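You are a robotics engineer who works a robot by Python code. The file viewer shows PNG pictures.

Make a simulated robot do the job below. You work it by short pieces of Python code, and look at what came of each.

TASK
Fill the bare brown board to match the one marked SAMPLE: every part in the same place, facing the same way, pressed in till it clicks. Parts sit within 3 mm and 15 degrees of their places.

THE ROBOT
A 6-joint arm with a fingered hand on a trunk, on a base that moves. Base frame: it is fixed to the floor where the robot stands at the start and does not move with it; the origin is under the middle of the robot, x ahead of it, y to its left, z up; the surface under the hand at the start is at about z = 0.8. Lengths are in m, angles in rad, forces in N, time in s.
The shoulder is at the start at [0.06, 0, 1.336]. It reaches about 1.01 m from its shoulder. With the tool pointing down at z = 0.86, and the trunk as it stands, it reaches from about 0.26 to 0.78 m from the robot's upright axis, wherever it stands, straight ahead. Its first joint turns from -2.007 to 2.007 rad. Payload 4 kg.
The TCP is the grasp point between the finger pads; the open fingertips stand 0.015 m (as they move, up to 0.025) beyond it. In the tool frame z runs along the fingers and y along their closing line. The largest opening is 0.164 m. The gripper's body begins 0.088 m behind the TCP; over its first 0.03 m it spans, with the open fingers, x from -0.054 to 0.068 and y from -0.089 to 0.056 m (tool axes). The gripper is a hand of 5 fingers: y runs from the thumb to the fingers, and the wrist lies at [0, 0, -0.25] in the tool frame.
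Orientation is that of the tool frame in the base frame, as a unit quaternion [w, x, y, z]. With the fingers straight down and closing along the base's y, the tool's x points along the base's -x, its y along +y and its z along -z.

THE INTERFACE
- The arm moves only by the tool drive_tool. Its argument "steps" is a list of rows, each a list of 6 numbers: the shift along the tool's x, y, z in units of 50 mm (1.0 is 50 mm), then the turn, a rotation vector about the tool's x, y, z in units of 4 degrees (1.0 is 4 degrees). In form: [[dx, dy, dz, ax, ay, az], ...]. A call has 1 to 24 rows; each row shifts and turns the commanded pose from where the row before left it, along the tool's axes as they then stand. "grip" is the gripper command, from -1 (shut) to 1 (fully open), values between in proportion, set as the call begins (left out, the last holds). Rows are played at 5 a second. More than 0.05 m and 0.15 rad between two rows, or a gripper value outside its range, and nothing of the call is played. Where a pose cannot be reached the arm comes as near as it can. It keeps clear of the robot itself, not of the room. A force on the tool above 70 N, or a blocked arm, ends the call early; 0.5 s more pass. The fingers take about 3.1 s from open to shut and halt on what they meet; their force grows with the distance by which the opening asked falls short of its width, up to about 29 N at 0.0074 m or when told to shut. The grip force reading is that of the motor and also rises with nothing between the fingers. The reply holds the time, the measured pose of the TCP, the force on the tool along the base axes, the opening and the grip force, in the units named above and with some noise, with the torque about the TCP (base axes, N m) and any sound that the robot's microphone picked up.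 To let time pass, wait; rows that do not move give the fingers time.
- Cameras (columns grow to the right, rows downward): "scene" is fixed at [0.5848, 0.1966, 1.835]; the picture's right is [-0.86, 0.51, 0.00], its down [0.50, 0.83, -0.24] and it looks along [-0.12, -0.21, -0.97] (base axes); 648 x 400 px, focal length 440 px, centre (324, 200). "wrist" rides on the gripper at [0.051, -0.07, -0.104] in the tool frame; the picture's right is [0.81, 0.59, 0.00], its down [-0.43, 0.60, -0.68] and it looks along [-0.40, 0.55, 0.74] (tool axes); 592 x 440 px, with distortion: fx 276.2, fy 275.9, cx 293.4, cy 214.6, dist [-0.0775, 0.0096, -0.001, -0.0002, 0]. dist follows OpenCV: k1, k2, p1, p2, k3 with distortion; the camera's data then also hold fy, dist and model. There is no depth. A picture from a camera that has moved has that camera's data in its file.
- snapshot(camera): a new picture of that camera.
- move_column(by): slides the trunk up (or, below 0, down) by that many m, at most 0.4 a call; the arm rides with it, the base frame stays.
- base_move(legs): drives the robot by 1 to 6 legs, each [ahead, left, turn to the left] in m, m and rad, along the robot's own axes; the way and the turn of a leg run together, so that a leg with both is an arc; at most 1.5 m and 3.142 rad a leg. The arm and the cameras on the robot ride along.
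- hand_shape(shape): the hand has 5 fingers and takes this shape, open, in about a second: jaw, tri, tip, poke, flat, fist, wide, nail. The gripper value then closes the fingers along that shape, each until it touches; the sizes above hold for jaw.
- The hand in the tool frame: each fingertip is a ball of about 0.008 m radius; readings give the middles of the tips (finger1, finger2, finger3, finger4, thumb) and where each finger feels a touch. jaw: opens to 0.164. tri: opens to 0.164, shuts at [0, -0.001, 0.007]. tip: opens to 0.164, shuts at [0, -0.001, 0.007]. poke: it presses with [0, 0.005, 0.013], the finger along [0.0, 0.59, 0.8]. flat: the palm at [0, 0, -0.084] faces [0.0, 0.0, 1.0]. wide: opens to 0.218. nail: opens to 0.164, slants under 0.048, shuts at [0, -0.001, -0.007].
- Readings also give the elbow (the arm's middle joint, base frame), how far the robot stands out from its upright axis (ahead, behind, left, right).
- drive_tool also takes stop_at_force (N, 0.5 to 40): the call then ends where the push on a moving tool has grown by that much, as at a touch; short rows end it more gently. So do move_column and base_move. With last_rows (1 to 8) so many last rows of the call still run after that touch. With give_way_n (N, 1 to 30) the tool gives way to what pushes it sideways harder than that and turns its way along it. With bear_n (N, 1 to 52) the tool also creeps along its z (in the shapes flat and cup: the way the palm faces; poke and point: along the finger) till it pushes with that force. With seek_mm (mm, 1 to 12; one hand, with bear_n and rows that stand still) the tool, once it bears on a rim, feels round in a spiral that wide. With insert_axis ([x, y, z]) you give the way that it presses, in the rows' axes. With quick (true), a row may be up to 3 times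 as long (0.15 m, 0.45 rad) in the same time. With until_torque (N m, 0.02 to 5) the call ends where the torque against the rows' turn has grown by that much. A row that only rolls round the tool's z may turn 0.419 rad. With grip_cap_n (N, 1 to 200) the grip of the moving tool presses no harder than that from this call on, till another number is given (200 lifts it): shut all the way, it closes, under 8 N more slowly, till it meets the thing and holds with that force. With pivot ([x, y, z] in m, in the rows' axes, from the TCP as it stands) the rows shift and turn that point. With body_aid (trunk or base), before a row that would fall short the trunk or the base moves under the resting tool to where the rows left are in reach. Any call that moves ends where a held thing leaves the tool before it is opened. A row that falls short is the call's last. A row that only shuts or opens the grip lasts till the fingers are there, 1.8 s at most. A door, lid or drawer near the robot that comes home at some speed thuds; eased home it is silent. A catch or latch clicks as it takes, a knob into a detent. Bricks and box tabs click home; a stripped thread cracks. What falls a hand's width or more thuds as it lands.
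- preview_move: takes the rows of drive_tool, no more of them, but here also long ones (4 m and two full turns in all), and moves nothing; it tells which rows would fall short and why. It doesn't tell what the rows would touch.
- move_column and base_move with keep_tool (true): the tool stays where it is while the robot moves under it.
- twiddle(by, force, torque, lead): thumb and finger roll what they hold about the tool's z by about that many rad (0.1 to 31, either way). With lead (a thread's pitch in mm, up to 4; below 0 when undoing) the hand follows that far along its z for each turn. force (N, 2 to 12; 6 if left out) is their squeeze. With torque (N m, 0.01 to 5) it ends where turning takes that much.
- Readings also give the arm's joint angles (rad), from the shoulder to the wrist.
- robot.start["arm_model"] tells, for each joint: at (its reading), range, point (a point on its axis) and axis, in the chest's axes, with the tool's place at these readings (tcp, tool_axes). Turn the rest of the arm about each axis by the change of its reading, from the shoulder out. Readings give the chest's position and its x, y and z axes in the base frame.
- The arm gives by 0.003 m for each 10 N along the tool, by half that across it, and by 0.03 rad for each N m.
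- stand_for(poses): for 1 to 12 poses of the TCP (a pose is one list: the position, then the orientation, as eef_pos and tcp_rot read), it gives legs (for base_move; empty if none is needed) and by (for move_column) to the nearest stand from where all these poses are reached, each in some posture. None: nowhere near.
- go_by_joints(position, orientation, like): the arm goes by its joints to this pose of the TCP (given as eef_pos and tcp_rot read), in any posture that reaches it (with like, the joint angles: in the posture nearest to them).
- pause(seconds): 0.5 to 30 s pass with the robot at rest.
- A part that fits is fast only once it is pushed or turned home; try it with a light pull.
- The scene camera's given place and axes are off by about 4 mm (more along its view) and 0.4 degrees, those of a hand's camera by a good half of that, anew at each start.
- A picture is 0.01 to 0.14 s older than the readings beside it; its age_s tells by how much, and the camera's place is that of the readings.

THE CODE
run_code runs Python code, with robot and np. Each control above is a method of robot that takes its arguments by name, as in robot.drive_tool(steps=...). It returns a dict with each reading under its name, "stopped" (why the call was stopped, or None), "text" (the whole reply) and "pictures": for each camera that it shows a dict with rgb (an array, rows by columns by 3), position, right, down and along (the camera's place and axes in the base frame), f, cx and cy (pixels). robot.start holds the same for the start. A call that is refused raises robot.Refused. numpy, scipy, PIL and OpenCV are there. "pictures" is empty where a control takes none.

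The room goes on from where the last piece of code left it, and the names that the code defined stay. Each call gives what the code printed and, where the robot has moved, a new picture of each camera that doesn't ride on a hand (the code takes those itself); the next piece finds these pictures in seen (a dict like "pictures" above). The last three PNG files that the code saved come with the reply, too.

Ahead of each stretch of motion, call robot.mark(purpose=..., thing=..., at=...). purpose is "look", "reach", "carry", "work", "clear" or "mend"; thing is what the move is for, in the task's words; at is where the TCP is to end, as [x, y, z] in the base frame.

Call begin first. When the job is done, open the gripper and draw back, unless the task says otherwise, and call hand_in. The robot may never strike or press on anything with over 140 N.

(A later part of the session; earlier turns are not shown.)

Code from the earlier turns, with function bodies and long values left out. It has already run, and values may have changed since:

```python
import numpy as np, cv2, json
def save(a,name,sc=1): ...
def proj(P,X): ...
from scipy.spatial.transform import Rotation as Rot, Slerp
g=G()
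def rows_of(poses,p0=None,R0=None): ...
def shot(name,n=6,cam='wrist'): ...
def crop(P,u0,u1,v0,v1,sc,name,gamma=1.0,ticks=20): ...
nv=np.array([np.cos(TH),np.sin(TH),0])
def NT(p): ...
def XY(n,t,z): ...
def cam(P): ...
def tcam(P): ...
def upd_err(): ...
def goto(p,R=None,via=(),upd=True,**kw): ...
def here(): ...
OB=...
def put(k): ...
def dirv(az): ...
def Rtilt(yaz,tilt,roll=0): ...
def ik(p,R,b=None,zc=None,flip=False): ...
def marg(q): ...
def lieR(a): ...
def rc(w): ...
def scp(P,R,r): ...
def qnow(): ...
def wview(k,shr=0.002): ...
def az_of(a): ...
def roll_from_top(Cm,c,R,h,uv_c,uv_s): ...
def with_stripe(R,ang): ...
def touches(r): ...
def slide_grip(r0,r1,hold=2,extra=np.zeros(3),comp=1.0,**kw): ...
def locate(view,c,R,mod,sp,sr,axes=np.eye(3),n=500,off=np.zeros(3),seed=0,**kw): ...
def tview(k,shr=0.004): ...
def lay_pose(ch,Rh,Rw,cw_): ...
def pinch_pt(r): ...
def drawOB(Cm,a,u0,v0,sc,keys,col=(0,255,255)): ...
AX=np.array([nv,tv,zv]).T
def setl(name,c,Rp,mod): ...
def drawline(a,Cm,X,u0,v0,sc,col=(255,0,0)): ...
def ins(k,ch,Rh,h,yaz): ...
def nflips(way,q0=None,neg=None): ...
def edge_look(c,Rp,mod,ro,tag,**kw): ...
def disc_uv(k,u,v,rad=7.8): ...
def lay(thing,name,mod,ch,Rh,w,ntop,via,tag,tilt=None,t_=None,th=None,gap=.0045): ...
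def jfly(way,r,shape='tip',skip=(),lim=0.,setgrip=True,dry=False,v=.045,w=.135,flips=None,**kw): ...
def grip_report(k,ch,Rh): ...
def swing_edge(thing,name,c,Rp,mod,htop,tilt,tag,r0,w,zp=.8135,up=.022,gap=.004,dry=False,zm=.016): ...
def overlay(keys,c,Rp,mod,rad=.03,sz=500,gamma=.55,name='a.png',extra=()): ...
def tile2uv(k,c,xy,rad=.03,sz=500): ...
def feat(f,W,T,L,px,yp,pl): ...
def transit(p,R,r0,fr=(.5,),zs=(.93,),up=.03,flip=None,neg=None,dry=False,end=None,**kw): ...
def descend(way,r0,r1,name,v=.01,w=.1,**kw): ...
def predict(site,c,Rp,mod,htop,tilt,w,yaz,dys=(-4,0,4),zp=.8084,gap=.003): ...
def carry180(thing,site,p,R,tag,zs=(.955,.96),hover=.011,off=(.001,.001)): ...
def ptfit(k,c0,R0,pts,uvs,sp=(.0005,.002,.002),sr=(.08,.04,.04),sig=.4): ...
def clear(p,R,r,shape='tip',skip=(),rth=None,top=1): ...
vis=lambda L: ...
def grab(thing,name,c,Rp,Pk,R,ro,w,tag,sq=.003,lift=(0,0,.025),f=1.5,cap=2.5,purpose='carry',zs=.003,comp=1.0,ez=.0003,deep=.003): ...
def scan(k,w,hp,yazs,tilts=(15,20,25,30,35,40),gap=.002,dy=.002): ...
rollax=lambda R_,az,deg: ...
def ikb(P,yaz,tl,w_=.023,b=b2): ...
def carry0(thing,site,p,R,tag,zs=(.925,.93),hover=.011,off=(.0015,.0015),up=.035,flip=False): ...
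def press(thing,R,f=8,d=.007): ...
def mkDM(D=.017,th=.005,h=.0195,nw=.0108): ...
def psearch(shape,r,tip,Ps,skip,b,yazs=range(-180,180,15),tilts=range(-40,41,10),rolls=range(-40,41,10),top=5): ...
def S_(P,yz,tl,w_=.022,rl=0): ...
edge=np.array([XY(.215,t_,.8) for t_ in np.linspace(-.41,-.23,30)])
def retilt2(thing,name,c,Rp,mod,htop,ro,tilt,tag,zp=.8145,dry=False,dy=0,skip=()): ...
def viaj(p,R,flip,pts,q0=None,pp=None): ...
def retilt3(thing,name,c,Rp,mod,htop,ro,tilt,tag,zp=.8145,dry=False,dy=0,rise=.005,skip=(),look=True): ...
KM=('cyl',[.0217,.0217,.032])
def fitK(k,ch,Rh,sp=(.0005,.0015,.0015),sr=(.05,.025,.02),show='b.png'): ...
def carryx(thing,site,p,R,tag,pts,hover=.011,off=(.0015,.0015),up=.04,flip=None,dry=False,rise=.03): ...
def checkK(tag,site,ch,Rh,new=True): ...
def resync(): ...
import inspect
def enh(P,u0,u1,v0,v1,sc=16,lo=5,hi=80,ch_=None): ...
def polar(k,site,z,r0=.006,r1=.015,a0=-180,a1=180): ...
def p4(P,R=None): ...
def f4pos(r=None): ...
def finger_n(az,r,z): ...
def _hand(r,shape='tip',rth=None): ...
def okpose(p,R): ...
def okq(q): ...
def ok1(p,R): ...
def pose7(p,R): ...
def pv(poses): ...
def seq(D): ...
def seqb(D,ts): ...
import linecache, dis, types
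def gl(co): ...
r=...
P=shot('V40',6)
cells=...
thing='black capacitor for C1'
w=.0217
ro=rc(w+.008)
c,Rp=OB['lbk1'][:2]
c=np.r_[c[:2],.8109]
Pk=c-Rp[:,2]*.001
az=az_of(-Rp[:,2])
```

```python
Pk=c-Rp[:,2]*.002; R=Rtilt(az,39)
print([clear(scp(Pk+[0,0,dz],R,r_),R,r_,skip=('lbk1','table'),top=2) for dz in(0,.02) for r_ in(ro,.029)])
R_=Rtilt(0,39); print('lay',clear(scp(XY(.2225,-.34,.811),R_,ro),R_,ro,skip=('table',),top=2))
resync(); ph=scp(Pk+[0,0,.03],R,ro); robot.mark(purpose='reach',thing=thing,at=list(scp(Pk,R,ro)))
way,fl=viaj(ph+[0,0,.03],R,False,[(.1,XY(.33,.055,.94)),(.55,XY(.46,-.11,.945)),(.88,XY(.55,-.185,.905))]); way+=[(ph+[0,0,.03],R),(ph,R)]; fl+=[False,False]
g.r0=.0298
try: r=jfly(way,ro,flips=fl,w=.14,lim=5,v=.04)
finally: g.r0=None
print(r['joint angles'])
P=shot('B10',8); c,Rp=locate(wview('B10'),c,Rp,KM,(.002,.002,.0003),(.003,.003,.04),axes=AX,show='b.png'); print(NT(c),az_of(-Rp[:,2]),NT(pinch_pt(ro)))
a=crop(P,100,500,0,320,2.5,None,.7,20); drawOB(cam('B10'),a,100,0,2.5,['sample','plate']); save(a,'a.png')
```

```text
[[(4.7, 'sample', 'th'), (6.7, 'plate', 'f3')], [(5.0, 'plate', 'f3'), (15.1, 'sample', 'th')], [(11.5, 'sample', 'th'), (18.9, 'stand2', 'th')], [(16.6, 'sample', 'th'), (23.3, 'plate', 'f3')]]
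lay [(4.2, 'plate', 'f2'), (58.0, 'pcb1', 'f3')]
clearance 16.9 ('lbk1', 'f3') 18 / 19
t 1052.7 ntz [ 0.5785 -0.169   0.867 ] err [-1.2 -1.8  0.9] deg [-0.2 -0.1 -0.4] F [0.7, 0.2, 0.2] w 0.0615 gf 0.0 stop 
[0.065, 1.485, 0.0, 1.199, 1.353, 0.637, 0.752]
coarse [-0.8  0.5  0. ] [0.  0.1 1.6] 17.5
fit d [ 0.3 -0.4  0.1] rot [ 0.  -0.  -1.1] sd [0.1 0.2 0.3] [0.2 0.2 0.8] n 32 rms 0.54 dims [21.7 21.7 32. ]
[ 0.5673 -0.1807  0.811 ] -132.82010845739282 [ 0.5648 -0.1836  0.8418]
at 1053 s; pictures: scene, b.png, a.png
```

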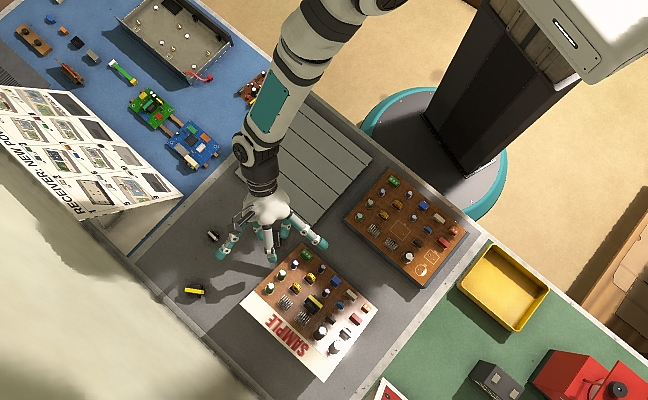

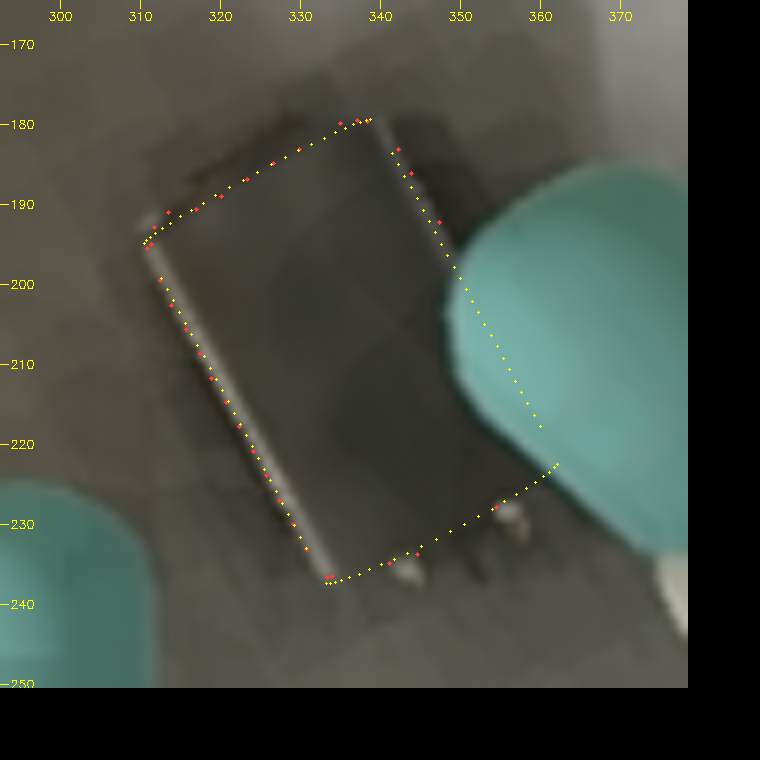

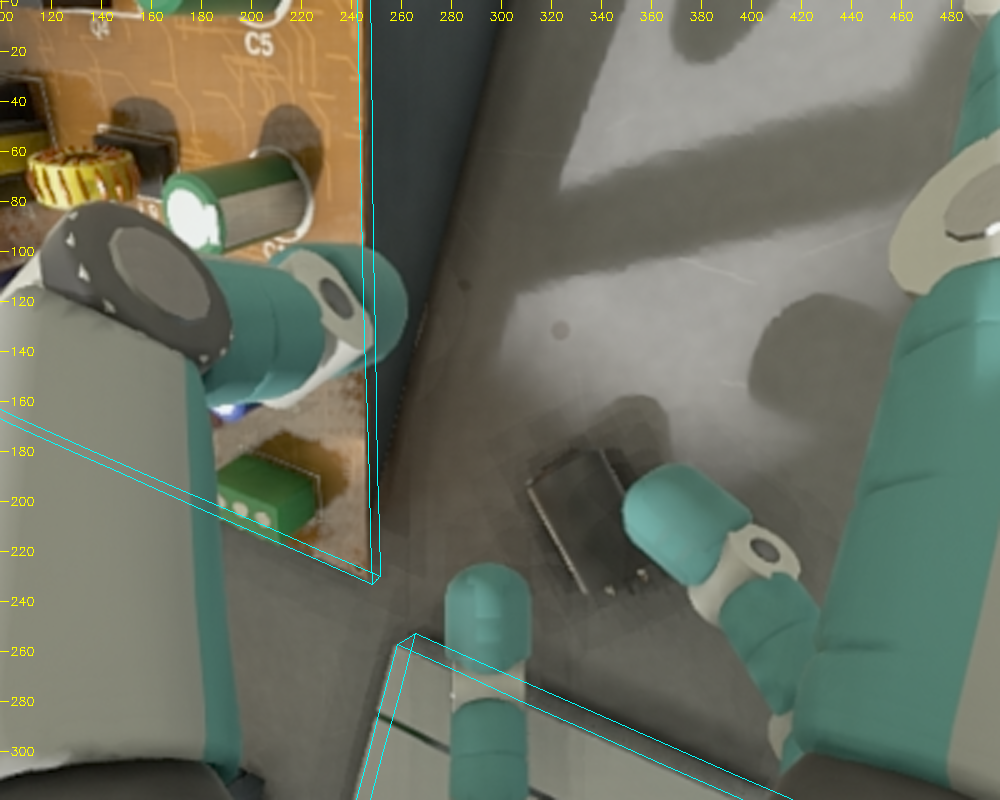

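```python
c=np.r_[c[:2],.8109]; setl('bk1',c,Rp,KM); az=az_of(-Rp[:,2]); Pk=c-Rp[:,2]*.0015+[0,0,.0003]; R=Rtilt(az,39)
r=goto(scp(Pk+[0,0,.008],R,ro),R,v=.008)
ch,Rh=grab(thing,'bk1',c,Rp,Pk,R,ro,w,'B11',sq=.004,cap=12,deep=0,zs=.002,lift=(-.002,-.004,.035))
c3,R3=locate(tview('B11b'),ch,Rh,KM,(.0005,.0015,.0015),(.06,.005,.02),show='b.png'); grip_report('B11b',c3,R3); print([NT((g.R@R3)[:,i]).round(3) for i in range(3)])
```

```text
t 1054.0 ntz [ 0.581  -0.1678  0.8456] err [ 1.3 -0.4  1.2] deg [-0.3  0.1 -0.5] F [0.0, 0.2, 0.0] w 0.0615 gf 0.0 stop 
t 1055.2 ntz [ 0.5786 -0.1664  0.8372] err [-1.4  0.3 -1.2] deg [-0.3  0.1 -0.5] F [-0.1, 0.0, -0.3] w 0.0615 gf 0.0 stop 
t 1056.3 ntz [ 0.577  -0.1705  0.8369] err [-0.2 -1.   1.3] deg [-0.3  0.1 -0.5] F [-0.4, 0.5, 0.5] w 0.0501 gf 0.1 stop 
    mean force: [-0.19, -0.02, 0.02]
t 1057.6 ntz [ 0.5791 -0.1686  0.8339] err [1.2 1.5 0.3] deg [-0.3  0.1 -0.5] F [0.2, 0.2, -0.1] w 0.0501 gf 0.0 stop 
pinch pt [ 0.5679 -0.1807  0.8115] want [ 0.5662 -0.1818  0.8112]
t 1059.3 ntz [ 0.5751 -0.1704  0.8305] err [-1.8  0.1 -1.1] deg [-0.3  0.1 -0.5] F [0.0, -0.2, -0.7] w 0.0392 gf 0.1 stop 
    mean force: [0.17, -0.11, -0.36]
    touch: [-, [0.0109, 0.0224, 0.0069], [-0.011, 0.0216, 0.0061], -, -]
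t 1061.1 ntz [ 0.5736 -0.1756  0.8669] err [-1.  -1.   0.3] deg [-0.3  0.1 -0.5] F [0.6, 0.7, 0.1] w 0.0406 gf 0.1 stop 
    touch: [-, [0.0104, 0.0218, 0.0062], [-0.0106, 0.0224, 0.005], -, -]
[[0.0175, 0.0233, 0.0074], [-0.0168, 0.0226, 0.0062]] [0.0001, -0.0281, 0.0071]
coarse [-0.6 -1.4 -2.3] [ 0.1  0.2 -0.2] 21.1
fit d [-0.2  0.1  0.1] rot [0.8 0.  0.3] sd [0.2 0.4 0.4] [1.4 0.3 0.8] n 35 rms 0.39 dims [21.7 21.7 32. ]
balls in part frame (mm) [[-17.0, -3.2, -0.5], [17.3, -1.9, -0.5]]
[array([-0.737,  0.676,  0.002]), array([-0.013, -0.016,  1.   ]), array([0.676, 0.737, 0.021])]
at 1061 s; pictures: scene, a.png, b.png
```

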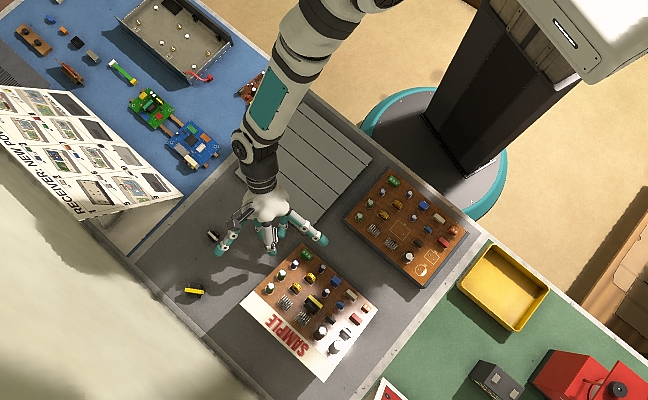

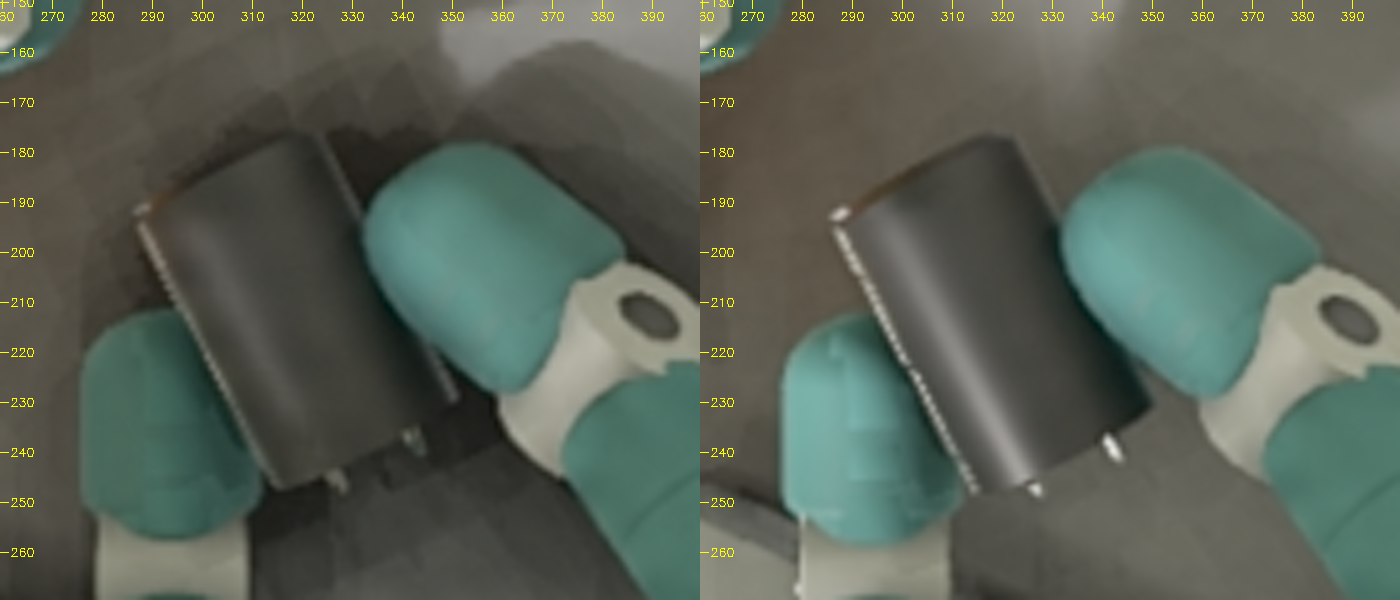

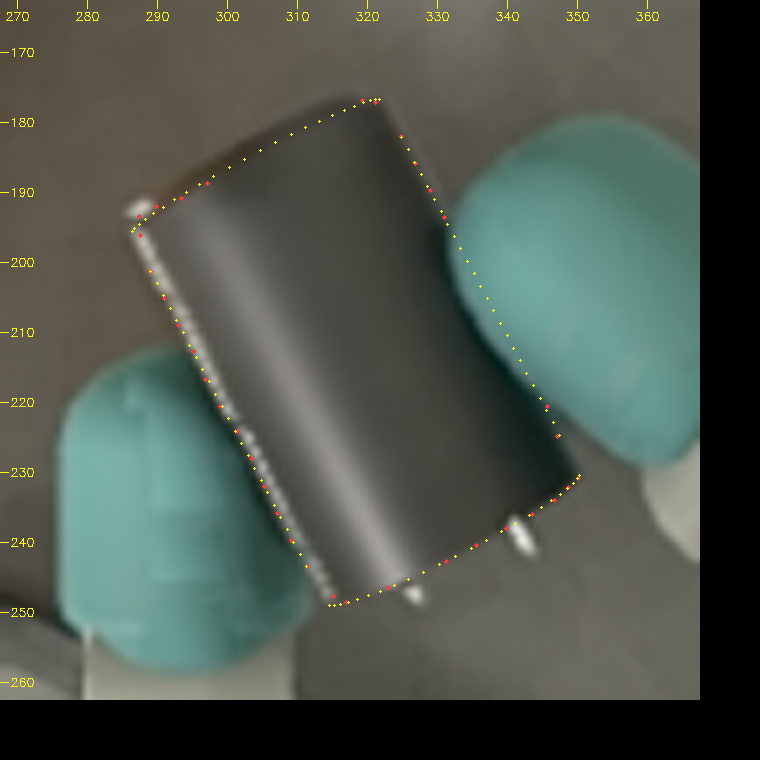

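```python
ch=(ch+c3)/2; ts=-.335
cw=XY(.2045+.016,ts,.811); pl,Rl=lay_pose(ch,Rh,lieR(nv),cw); Rl=Rtilt(az_of(Rl[:,1]),38); print(clear(pl,Rl,g.rl,top=3),clear(pl-Rl[:,1]*.809*(ro-g.rl),Rl,ro,top=3),ik(pl,Rl).round(2))
resync()
wm,fm=viaj(pl+[0,0,.025],Rl,False,[(.12,XY(.545,-.22,.868)),(.45,XY(.45,-.28,.872)),(.8,XY(.31,-.325,.858))])
c,Rp,ro=lay(thing,'bk1',KM,ch,Rh,w,.2045,wm,'B12',tilt=38,t_=ts,gap=.004)
```

```text
[(1.1, 'plate', 'f2'), (2.8, 'table', 'f2'), (63.3, 'pcb1', 'f3')] [(2.9, 'table', 'f2'), (4.0, 'plate', 'f2'), (61.3, 'pcb1', 'f3')] [ 0.25  1.5   0.    1.38 -0.42  0.9  -0.18]
lay yaz -0.3 tilt 38.7 roll 0.2
clearance 5.6 ('plate', 'f2') 18 / 19
t 1065.4 ntz [ 0.2065 -0.3376  0.8309] err [-0.1 -1.9 -3.1] deg [ 0.1 -0.1  0.5] F [-0.3, 0.2, 0.0] w 0.0399 gf 0.1 stop 
    touch: [-, [0.0107, 0.0224, 0.0058], [-0.0109, 0.0216, 0.0047], -, -]
t 1066.6 ntz [ 0.2066 -0.3355  0.8287] err [-0.5  2.  -2.2] deg [ 0.2 -0.3  0.2] F [0.8, -0.9, 0.3] w 0.0399 gf 0.0 stop stopped in row 4: the force on the tool changed by as much a
    touch: [-, [0.0112, 0.0214, 0.0041], [-0.0107, 0.0226, 0.0062], -, -]
vs plan [-0.6  0.3 -0.3]
t 1068.9 ntz [ 0.2041 -0.3346  0.8316] err [ 1.5  1.4 -1.5] deg [ 0.2 -0.2  0.4] F [0.2, -0.2, -0.8] w 0.0511 gf 0.1 stop 
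    mean force: [-0.07, -0.09, -0.21]
t 1069.6 ntz [ 0.2004 -0.3359  0.8334] err [ 0.8 -0.2 -1.7] deg [ 0.2 -0.3  0.2] F [0.9, -0.5, 0.4] w 0.0607 gf 0.1 stop 
    mean force: [0.02, -0.29, -0.1]
x of f2,f3 [ 23.1 -22.6] free
coarse [ 0.2  0.3 -0.1] [ 0.1 -0.2  0.4] 23.9
fit d [ 0.  -0.3  0.4] rot [-0. -0.  0.] sd [0.1 0.2 0.6] [0.3 0.3 0.6] n 37 rms 0.5 dims [21.7 21.7 32. ]
[ 0.2208 -0.3352  0.8111] 0.38517858959913515
at 1070 s; pictures: scene, a.png, b.png
```

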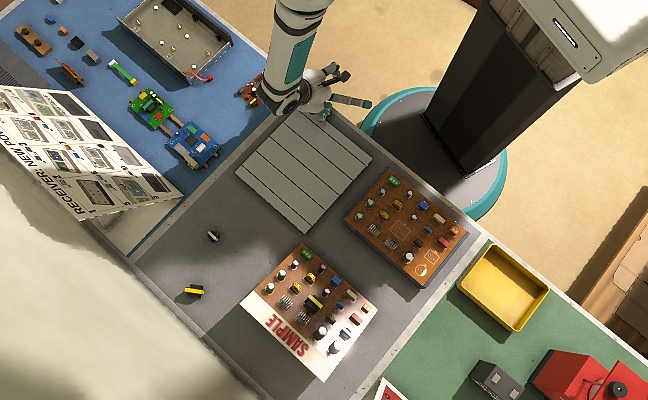

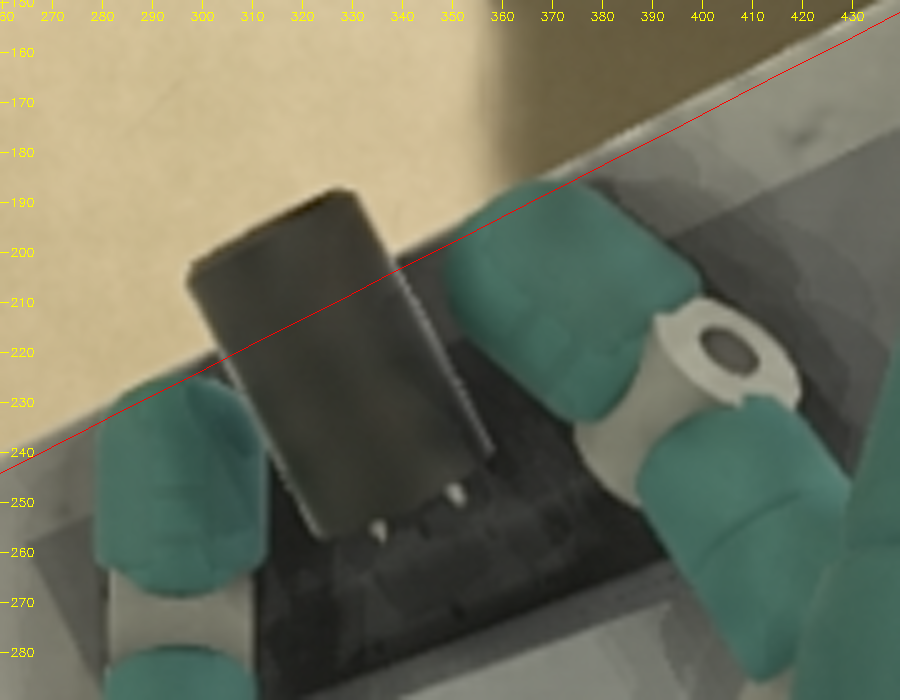

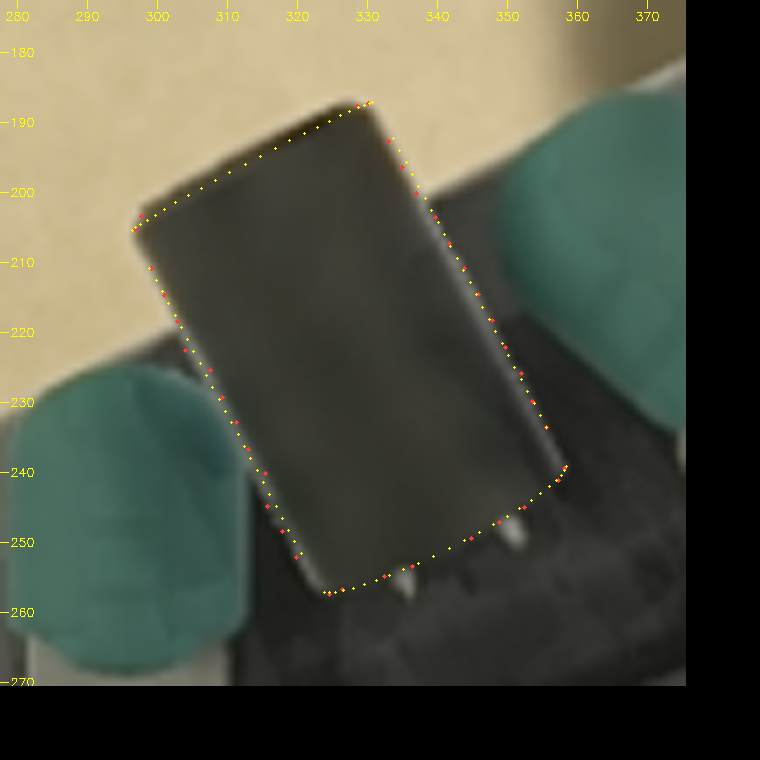

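```python
c=np.r_[c[:2],.8109]; setl('bk1',c,Rp,KM); resync()
def edgeR(az,tilt,roll): return Rot.from_rotvec(dirv(az)*np.radians(roll)).as_matrix()@Rtilt(az,tilt)
az=az_of(-Rp[:,2]); Pk=np.r_[(c+Rp[:,2]*(.016-.006))[:2],.8165]; R=edgeR(az,-63,5); p=scp(Pk,R,ro); robot.mark(purpose='reach',thing=thing,at=list(p))
f2_=nflips([(p,R)])[0]; P0=pinch_pt(ro); print(ik(p,R,flip=f2_).round(2))
way,fl=viaj(p,R,f2_,[(s,P0+(Pk-P0)*min(1,s*2)+[0,0,.011*np.sin(np.pi*s)**.5]) for s in(.15,.3,.5,.7,.85)],pp=np.array([0,.809*ro,.007]))
ps_=jfly(way+[(p,R)],ro,flips=fl+[f2_],setgrip=False,w=.13,lim=-.5,dry=True)
if 'every row is in reach' in robot.preview_move(steps=rows_of(ps_[:24]))['text']:
    r=jfly(way+[(p,R)],ro,flips=fl+[f2_],setgrip=False,w=.13,lim=-.5); print(r['joint angles'])
    c2,Rp2=edge_look(c,Rp,KM,ro,'B13'); save(crop(g.pics['B13'],285,355,180,250,12,None,.8,5),'c.png')
```

```text
[ 1.15  1.79  0.    1.6  -1.39 -1.13 -0.18]
clearance 1.3 ('lbk1', 'f2') 0 / 16
every row is in reach
fingertips at the last pose, as now bent (base frame): [[0.224, -0.158, 0.775], [0.295, -0.233, 0.819], [0.311, -0.276, 0.816], [0.292, -0.371, 0.755], [0.272, -0.259, 0.756]] 16
clearance 1.3 ('lbk1', 'f2') 0 / 16
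t 1073.8 ntz [ 0.1912 -0.3323  0.7917] err [ 0.6  1.1 -0.1] deg [ 0.   0.2 -0. ] F [-0.8, -0.2, -0.3] w 0.061 gf 0.0 stop 
[1.148, 1.778, 0.0, 1.625, -1.384, -1.129, -0.192]
coarse [ 0.1  0.2 -1.4] [ 0.1  0.2 -0.4] 26.1
fit d [ 2.2 -0.8 -0.2] rot [0.  0.1 0. ] sd [0.7 0.2 0.1] [0.3 0.2 0.4] n 59 rms 0.41 dims [21.7 21.7 32. ]
[ 0.2231 -0.3357  0.8094] -0.01742896794940329 [ 0.2117 -0.3344  0.8164] [[0.0231, 0.0304, 0.0063], [-0.0226, 0.0327, 0.0077]]
at 1074 s; pictures: scene, b.png, a.png, c.png
```

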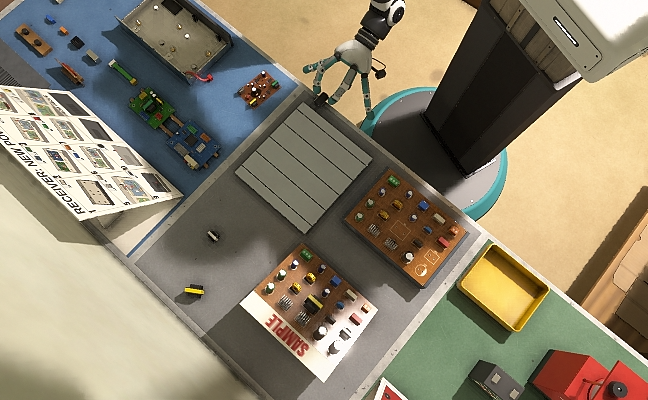

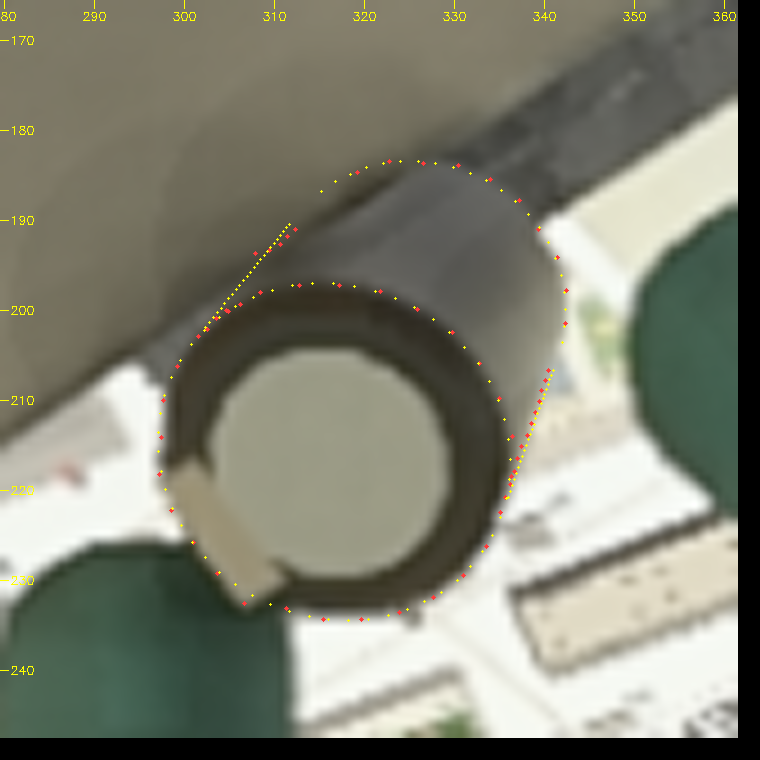

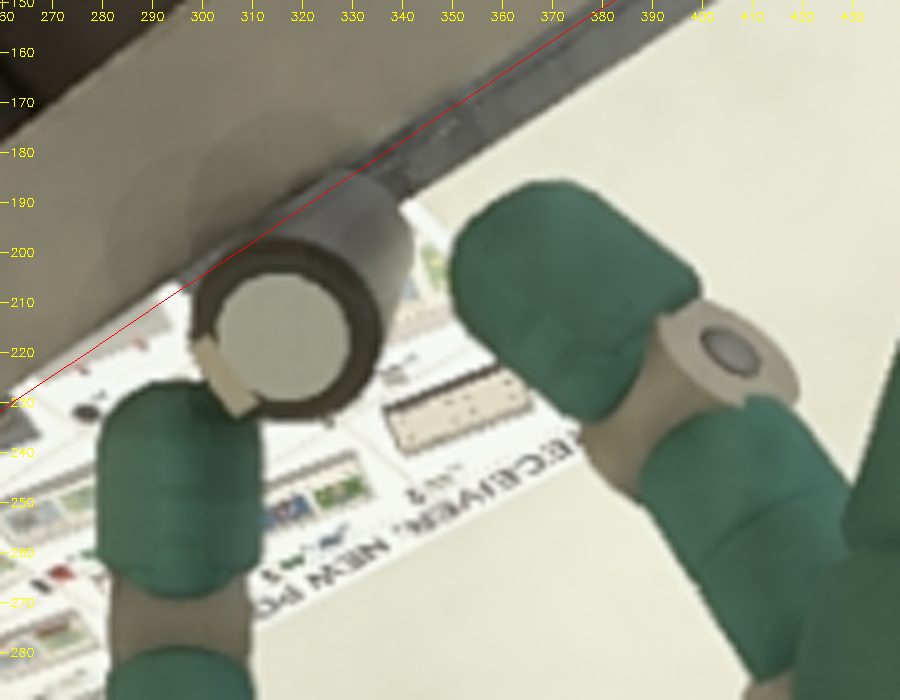

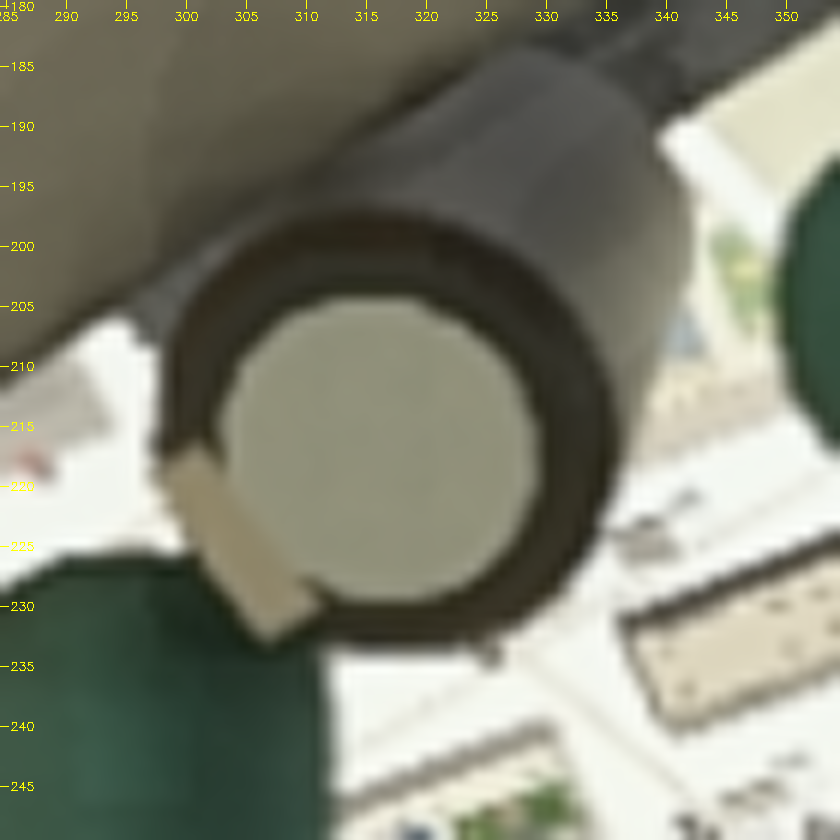

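```python
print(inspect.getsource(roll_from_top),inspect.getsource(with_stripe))
uvc,rad=disc_uv('B13',316.2,216.8,13); print(uvc,rad)
ang,v=roll_from_top(cam('B13'),c2,Rp2,.032,uvc,np.array([304.2,224.8])); Rs_=with_stripe(Rp2,ang); print(ang,'stripe dir',NT(Rs_[:,0]).round(3))
c=XY(.2225,-.3356,.8097)
for rl in(0,5,8,11):
  for tl in(-63,):
    R_=edgeR(0,tl,rl); Pk=c+Rs_[:,2]*(.016-.006); p_=scp(Pk,R_,.028); ch_=R_.T@(c-p_); Rh_=R_.T@Rs_
    pi2,Ri2=ins('C1',ch_,Rh_,.032,180); PP=pi2+Ri2@[0,.809*.028,.007]
    print('  roll',rl,'stripe az',round(az_of((Ri2@Rh_)[:,0])),[clear(scp(PP,Ri2,r_),Ri2,r_,top=2) for r_ in(.029,rc(w)+.002)],'edge',[clear(scp(Pk+XY(-.002,0,.0012),R_,r_),R_,r_,skip=('lbk1',)) for r_ in(.028,.034)],[(round(marg(ik(pi2,Ri2,flip=f)),2),ik(pi2,Ri2,flip=f).round(2).tolist()) for f in(False,True)])
```

```text
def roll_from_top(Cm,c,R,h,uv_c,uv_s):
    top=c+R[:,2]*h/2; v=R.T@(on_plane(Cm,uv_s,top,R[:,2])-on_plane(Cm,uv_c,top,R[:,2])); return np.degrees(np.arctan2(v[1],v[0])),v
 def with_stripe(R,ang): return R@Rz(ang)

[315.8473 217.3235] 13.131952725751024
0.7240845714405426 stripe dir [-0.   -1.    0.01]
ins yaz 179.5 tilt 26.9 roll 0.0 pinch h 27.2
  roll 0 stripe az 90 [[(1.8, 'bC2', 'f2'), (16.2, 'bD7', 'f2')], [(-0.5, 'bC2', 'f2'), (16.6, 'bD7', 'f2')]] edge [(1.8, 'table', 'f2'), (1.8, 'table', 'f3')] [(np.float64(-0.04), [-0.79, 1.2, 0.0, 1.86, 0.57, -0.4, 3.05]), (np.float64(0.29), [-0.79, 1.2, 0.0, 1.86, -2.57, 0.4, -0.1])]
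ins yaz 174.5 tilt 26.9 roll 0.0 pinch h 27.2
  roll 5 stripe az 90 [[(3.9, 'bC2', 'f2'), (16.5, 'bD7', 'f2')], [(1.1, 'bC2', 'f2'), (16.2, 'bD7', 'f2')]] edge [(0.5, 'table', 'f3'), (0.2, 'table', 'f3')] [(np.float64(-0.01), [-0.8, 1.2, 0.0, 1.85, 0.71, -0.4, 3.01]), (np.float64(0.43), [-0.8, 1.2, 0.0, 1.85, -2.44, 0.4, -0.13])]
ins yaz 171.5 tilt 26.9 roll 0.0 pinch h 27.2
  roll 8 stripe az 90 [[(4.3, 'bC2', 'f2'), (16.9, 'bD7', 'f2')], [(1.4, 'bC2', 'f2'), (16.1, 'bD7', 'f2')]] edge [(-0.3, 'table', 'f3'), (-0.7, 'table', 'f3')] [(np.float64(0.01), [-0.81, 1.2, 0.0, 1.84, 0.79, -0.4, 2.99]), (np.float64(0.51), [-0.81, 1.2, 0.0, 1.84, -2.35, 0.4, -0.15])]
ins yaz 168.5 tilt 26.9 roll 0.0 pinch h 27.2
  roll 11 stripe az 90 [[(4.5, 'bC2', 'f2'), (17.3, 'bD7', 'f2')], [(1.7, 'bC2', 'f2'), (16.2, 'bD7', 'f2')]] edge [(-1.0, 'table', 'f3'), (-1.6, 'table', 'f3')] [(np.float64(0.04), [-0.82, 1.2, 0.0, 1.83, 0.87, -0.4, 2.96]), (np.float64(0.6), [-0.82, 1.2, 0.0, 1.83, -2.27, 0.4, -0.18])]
at 1074 s; pictures: none, as the robot has not moved
```

```python
Rp=Rs_; Pk=c+Rp[:,2]*(.016-.0065)+[0,0,.0006]; R=edgeR(0,-63,5); setl('bk1',c,Rp,KM)
ch,Rh=grab(thing,'bk1',c,Rp,Pk,R,ro,w,'B14',sq=.0038,cap=2.5,deep=0,zs=.001,lift=(-.003,0,.022))
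c3,R3=fitK('B14b',ch,Rh,sp=(.0005,.0015,.0015),sr=(.12,.02,.02)); print(np.degrees(Rot.from_matrix(R3@Rh.T).as_rotvec()).round(1))
```

```text
t 1074.8 ntz [ 0.1919 -0.3357  0.7869] err [ 0.1 -2.4  0.3] deg [-0.1  0.2 -0. ] F [-0.7, 1.0, 0.5] w 0.061 gf 0.0 stop 
t 1076.0 ntz [ 0.1946 -0.3325  0.7903] err [-0.4  1.2 -0.3] deg [-0.1  0.2 -0. ] F [1.0, 0.4, 0.4] w 0.0515 gf 0.1 stop 
    mean force: [0.06, -0.06, 0.05]
t 1076.8 ntz [ 0.1951 -0.333   0.7918] err [0.3 0.9 2.2] deg [-0.1  0.2 -0. ] F [0.4, 0.6, 0.7] w 0.0515 gf 0.1 stop 
pinch pt [ 0.2136 -0.3348  0.8125] want [ 0.213  -0.3356  0.8103]
t 1077.9 ntz [ 0.1969 -0.3347  0.7948] err [ 0.4 -1.4 -0.9] deg [-0.1  0.2 -0. ] F [0.1, 1.2, 0.7] w 0.0447 gf 2.7 stop 
    mean force: [0.21, 0.08, 0.11]
    touch: [-, [0.0114, 0.0224, 0.0073], [-0.0099, 0.0217, 0.0054], -, -]
t 1079.0 ntz [ 0.194  -0.3341  0.8161] err [ 0.2 -0.7 -1.6] deg [-0.2  0.3  0. ] F [1.1, -0.2, 0.4] w 0.0445 gf 2.5 stop 
    touch: [-, [0.0107, 0.021, 0.0055], [-0.0108, 0.0211, 0.0067], -, -]
[[0.0179, 0.022, 0.0062], [-0.0171, 0.0221, 0.0059]] [0.0002, -0.027, 0.0052]
fit d [ 0.3 -1.3 -1.2] rot [ 3.7 -0.6  0.3] sd [0.4 0.5 0.8] [0.9 0.9 1.1] n 23 rms 0.53 dims [21.7 21.7 30.3]
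balls in part frame (mm) [[-16.9, 3.4, 8.7], [18.0, 0.3, 8.5]]
[ 3.7 -0.6  0.3]
at 1079 s; pictures: scene, a.png, b.png
```

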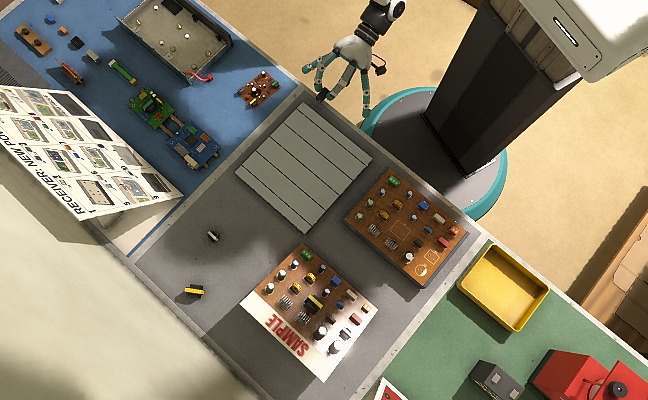

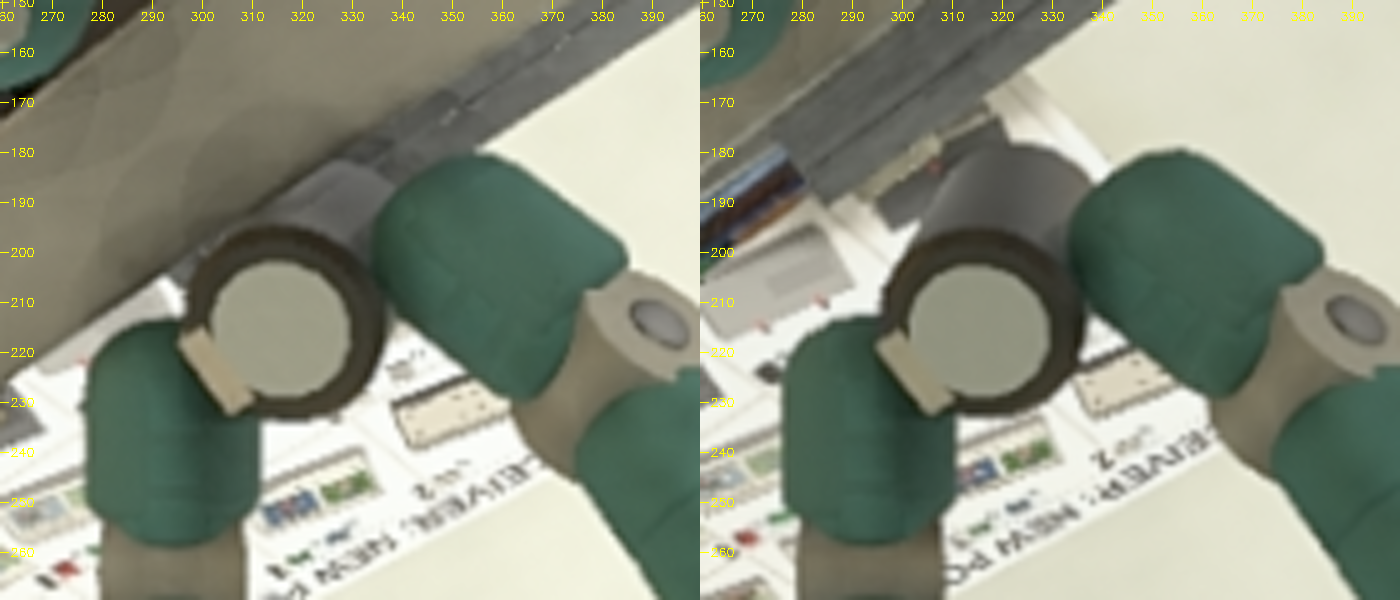

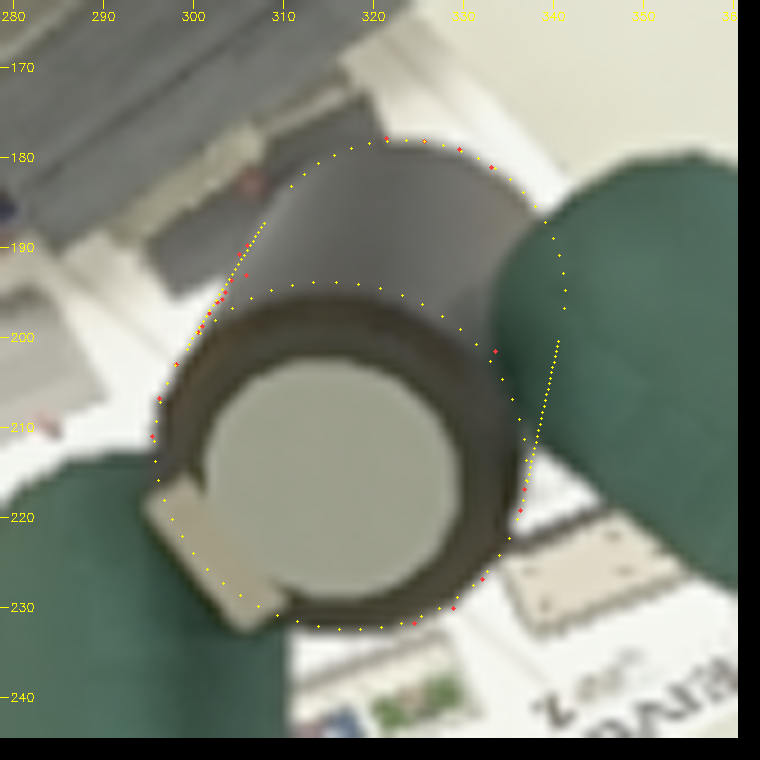

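```python
g.rf=rc(w)-.0056
r=slide_grip(g.rl,g.rf,hold=2,comp=.3,grip_cap_n=18); print(r['fingertips'][1:3])
P=shot('B15',8); ch,Rh=fitK('B15',c3,R3,sp=(.0005,.001,.001),sr=(.08,.02,.02)); print(np.degrees(Rot.from_matrix(Rh@R3.T).as_rotvec()).round(1))
save(crop(P,285,355,170,245,11,None,.8,5),'a.png')
uv0=proj(tcam('B15'),ch+Rh[:,2]*.016); uvc,rad=disc_uv('B15',uv0[0],uv0[1],13.5); print(uv0,uvc,rad)
```

```text
t 1080.5 ntz [ 0.194  -0.3338  0.8159] err [-0.2  0.3 -0.6] deg [-0.1  0.2 -0. ] F [0.1, 0.6, -0.6] w 0.036 gf 0.0 stop 
    mean force: [-0.08, -0.08, -0.15]
[[0.0152, 0.023, 0.0071], [-0.0164, 0.0227, 0.0075]]
fit d [ 0.1  0.3 -0.4] rot [-3.  -0.2  0.1] sd [0.3 0.5 0.8] [0.7 0.9 1.1] n 21 rms 0.72 dims [21.7 21.7 30.3]
balls in part frame (mm) [[-14.1, 3.6, 7.1], [17.4, 0.2, 6.4]]
[-3.  -0.2  0.1]
[315.2633 214.3698] [314.8101 211.4943] 13.036208471261752
at 1081 s; pictures: scene, b.png, a.png
```

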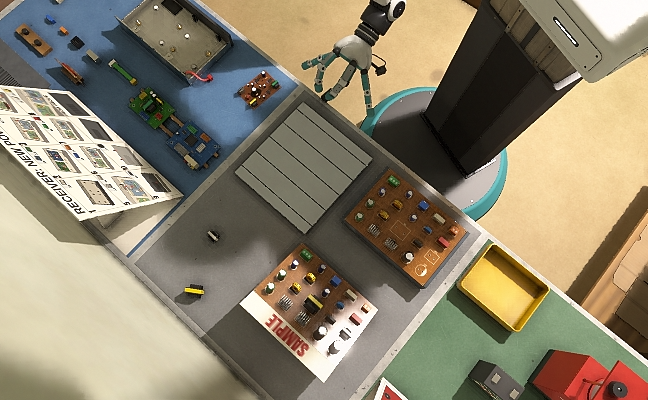

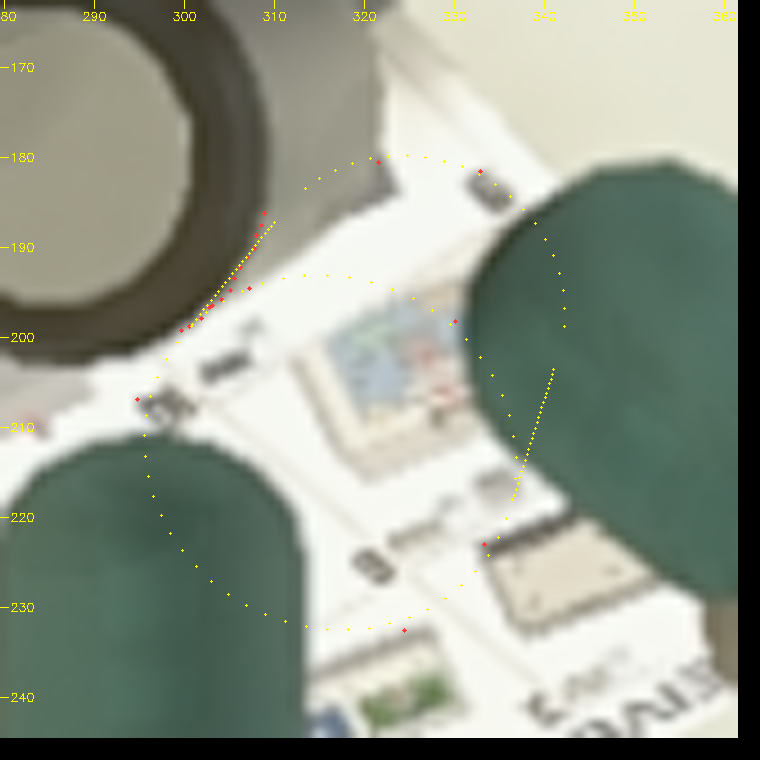

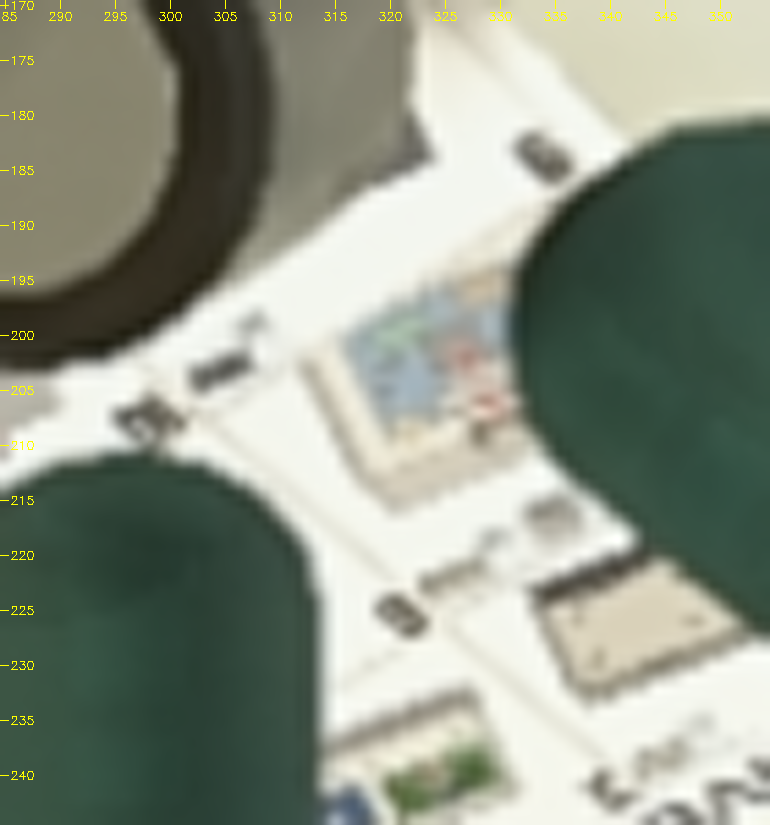

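```python
print(g.last['text'][-700:])
P=shot('B16',8); a=crop(P,200,400,90,260,5,None,.7,20); drawline(a,cam('B16'),edge,200,90,5); save(a,'a.png')
P=shot('S1081',10,'scene'); save(crop(P,290,350,70,130,14,None,.7,10),'b.png')
```

```text
wrist_force: [0.1, 0.6, -0.6]
mean force: [-0.08, -0.08, -0.15]
moment: [-0.04, 0.02, 0.01]
width: 0.036
grasp_force: 0.0
shape: tip
fingertips: [[0.1129, -0.0361, -0.0106], [0.0152, 0.023, 0.0071], [-0.0164, 0.0227, 0.0075], [-0.1134, -0.0371, -0.0111], [-0.0002, -0.0265, 0.007]]
joint angles: [1.138, 1.712, 0.0, 1.707, -1.358, -1.138, -0.209]
elbow: [0.1057, -0.401, 1.3297]
joints allow a turn about the tool's z of: [3.142, -2.793]
trunk travel left (down, up): [-0.946, 0.044]
robot x, y, heading: [-0.0965, -0.088, -0.002]
stands out: [0.413, 0.332, 0.308, 0.392]
chest position: [-0.0947, -0.0904, 1.4175]
chest axes: [[1.0, -0.0015, -0.0005], [0.0015, 1.0, 0.0008], [0.0005, -0.0008, 1.0]]
at 1081 s; pictures: a.png, b.png
```

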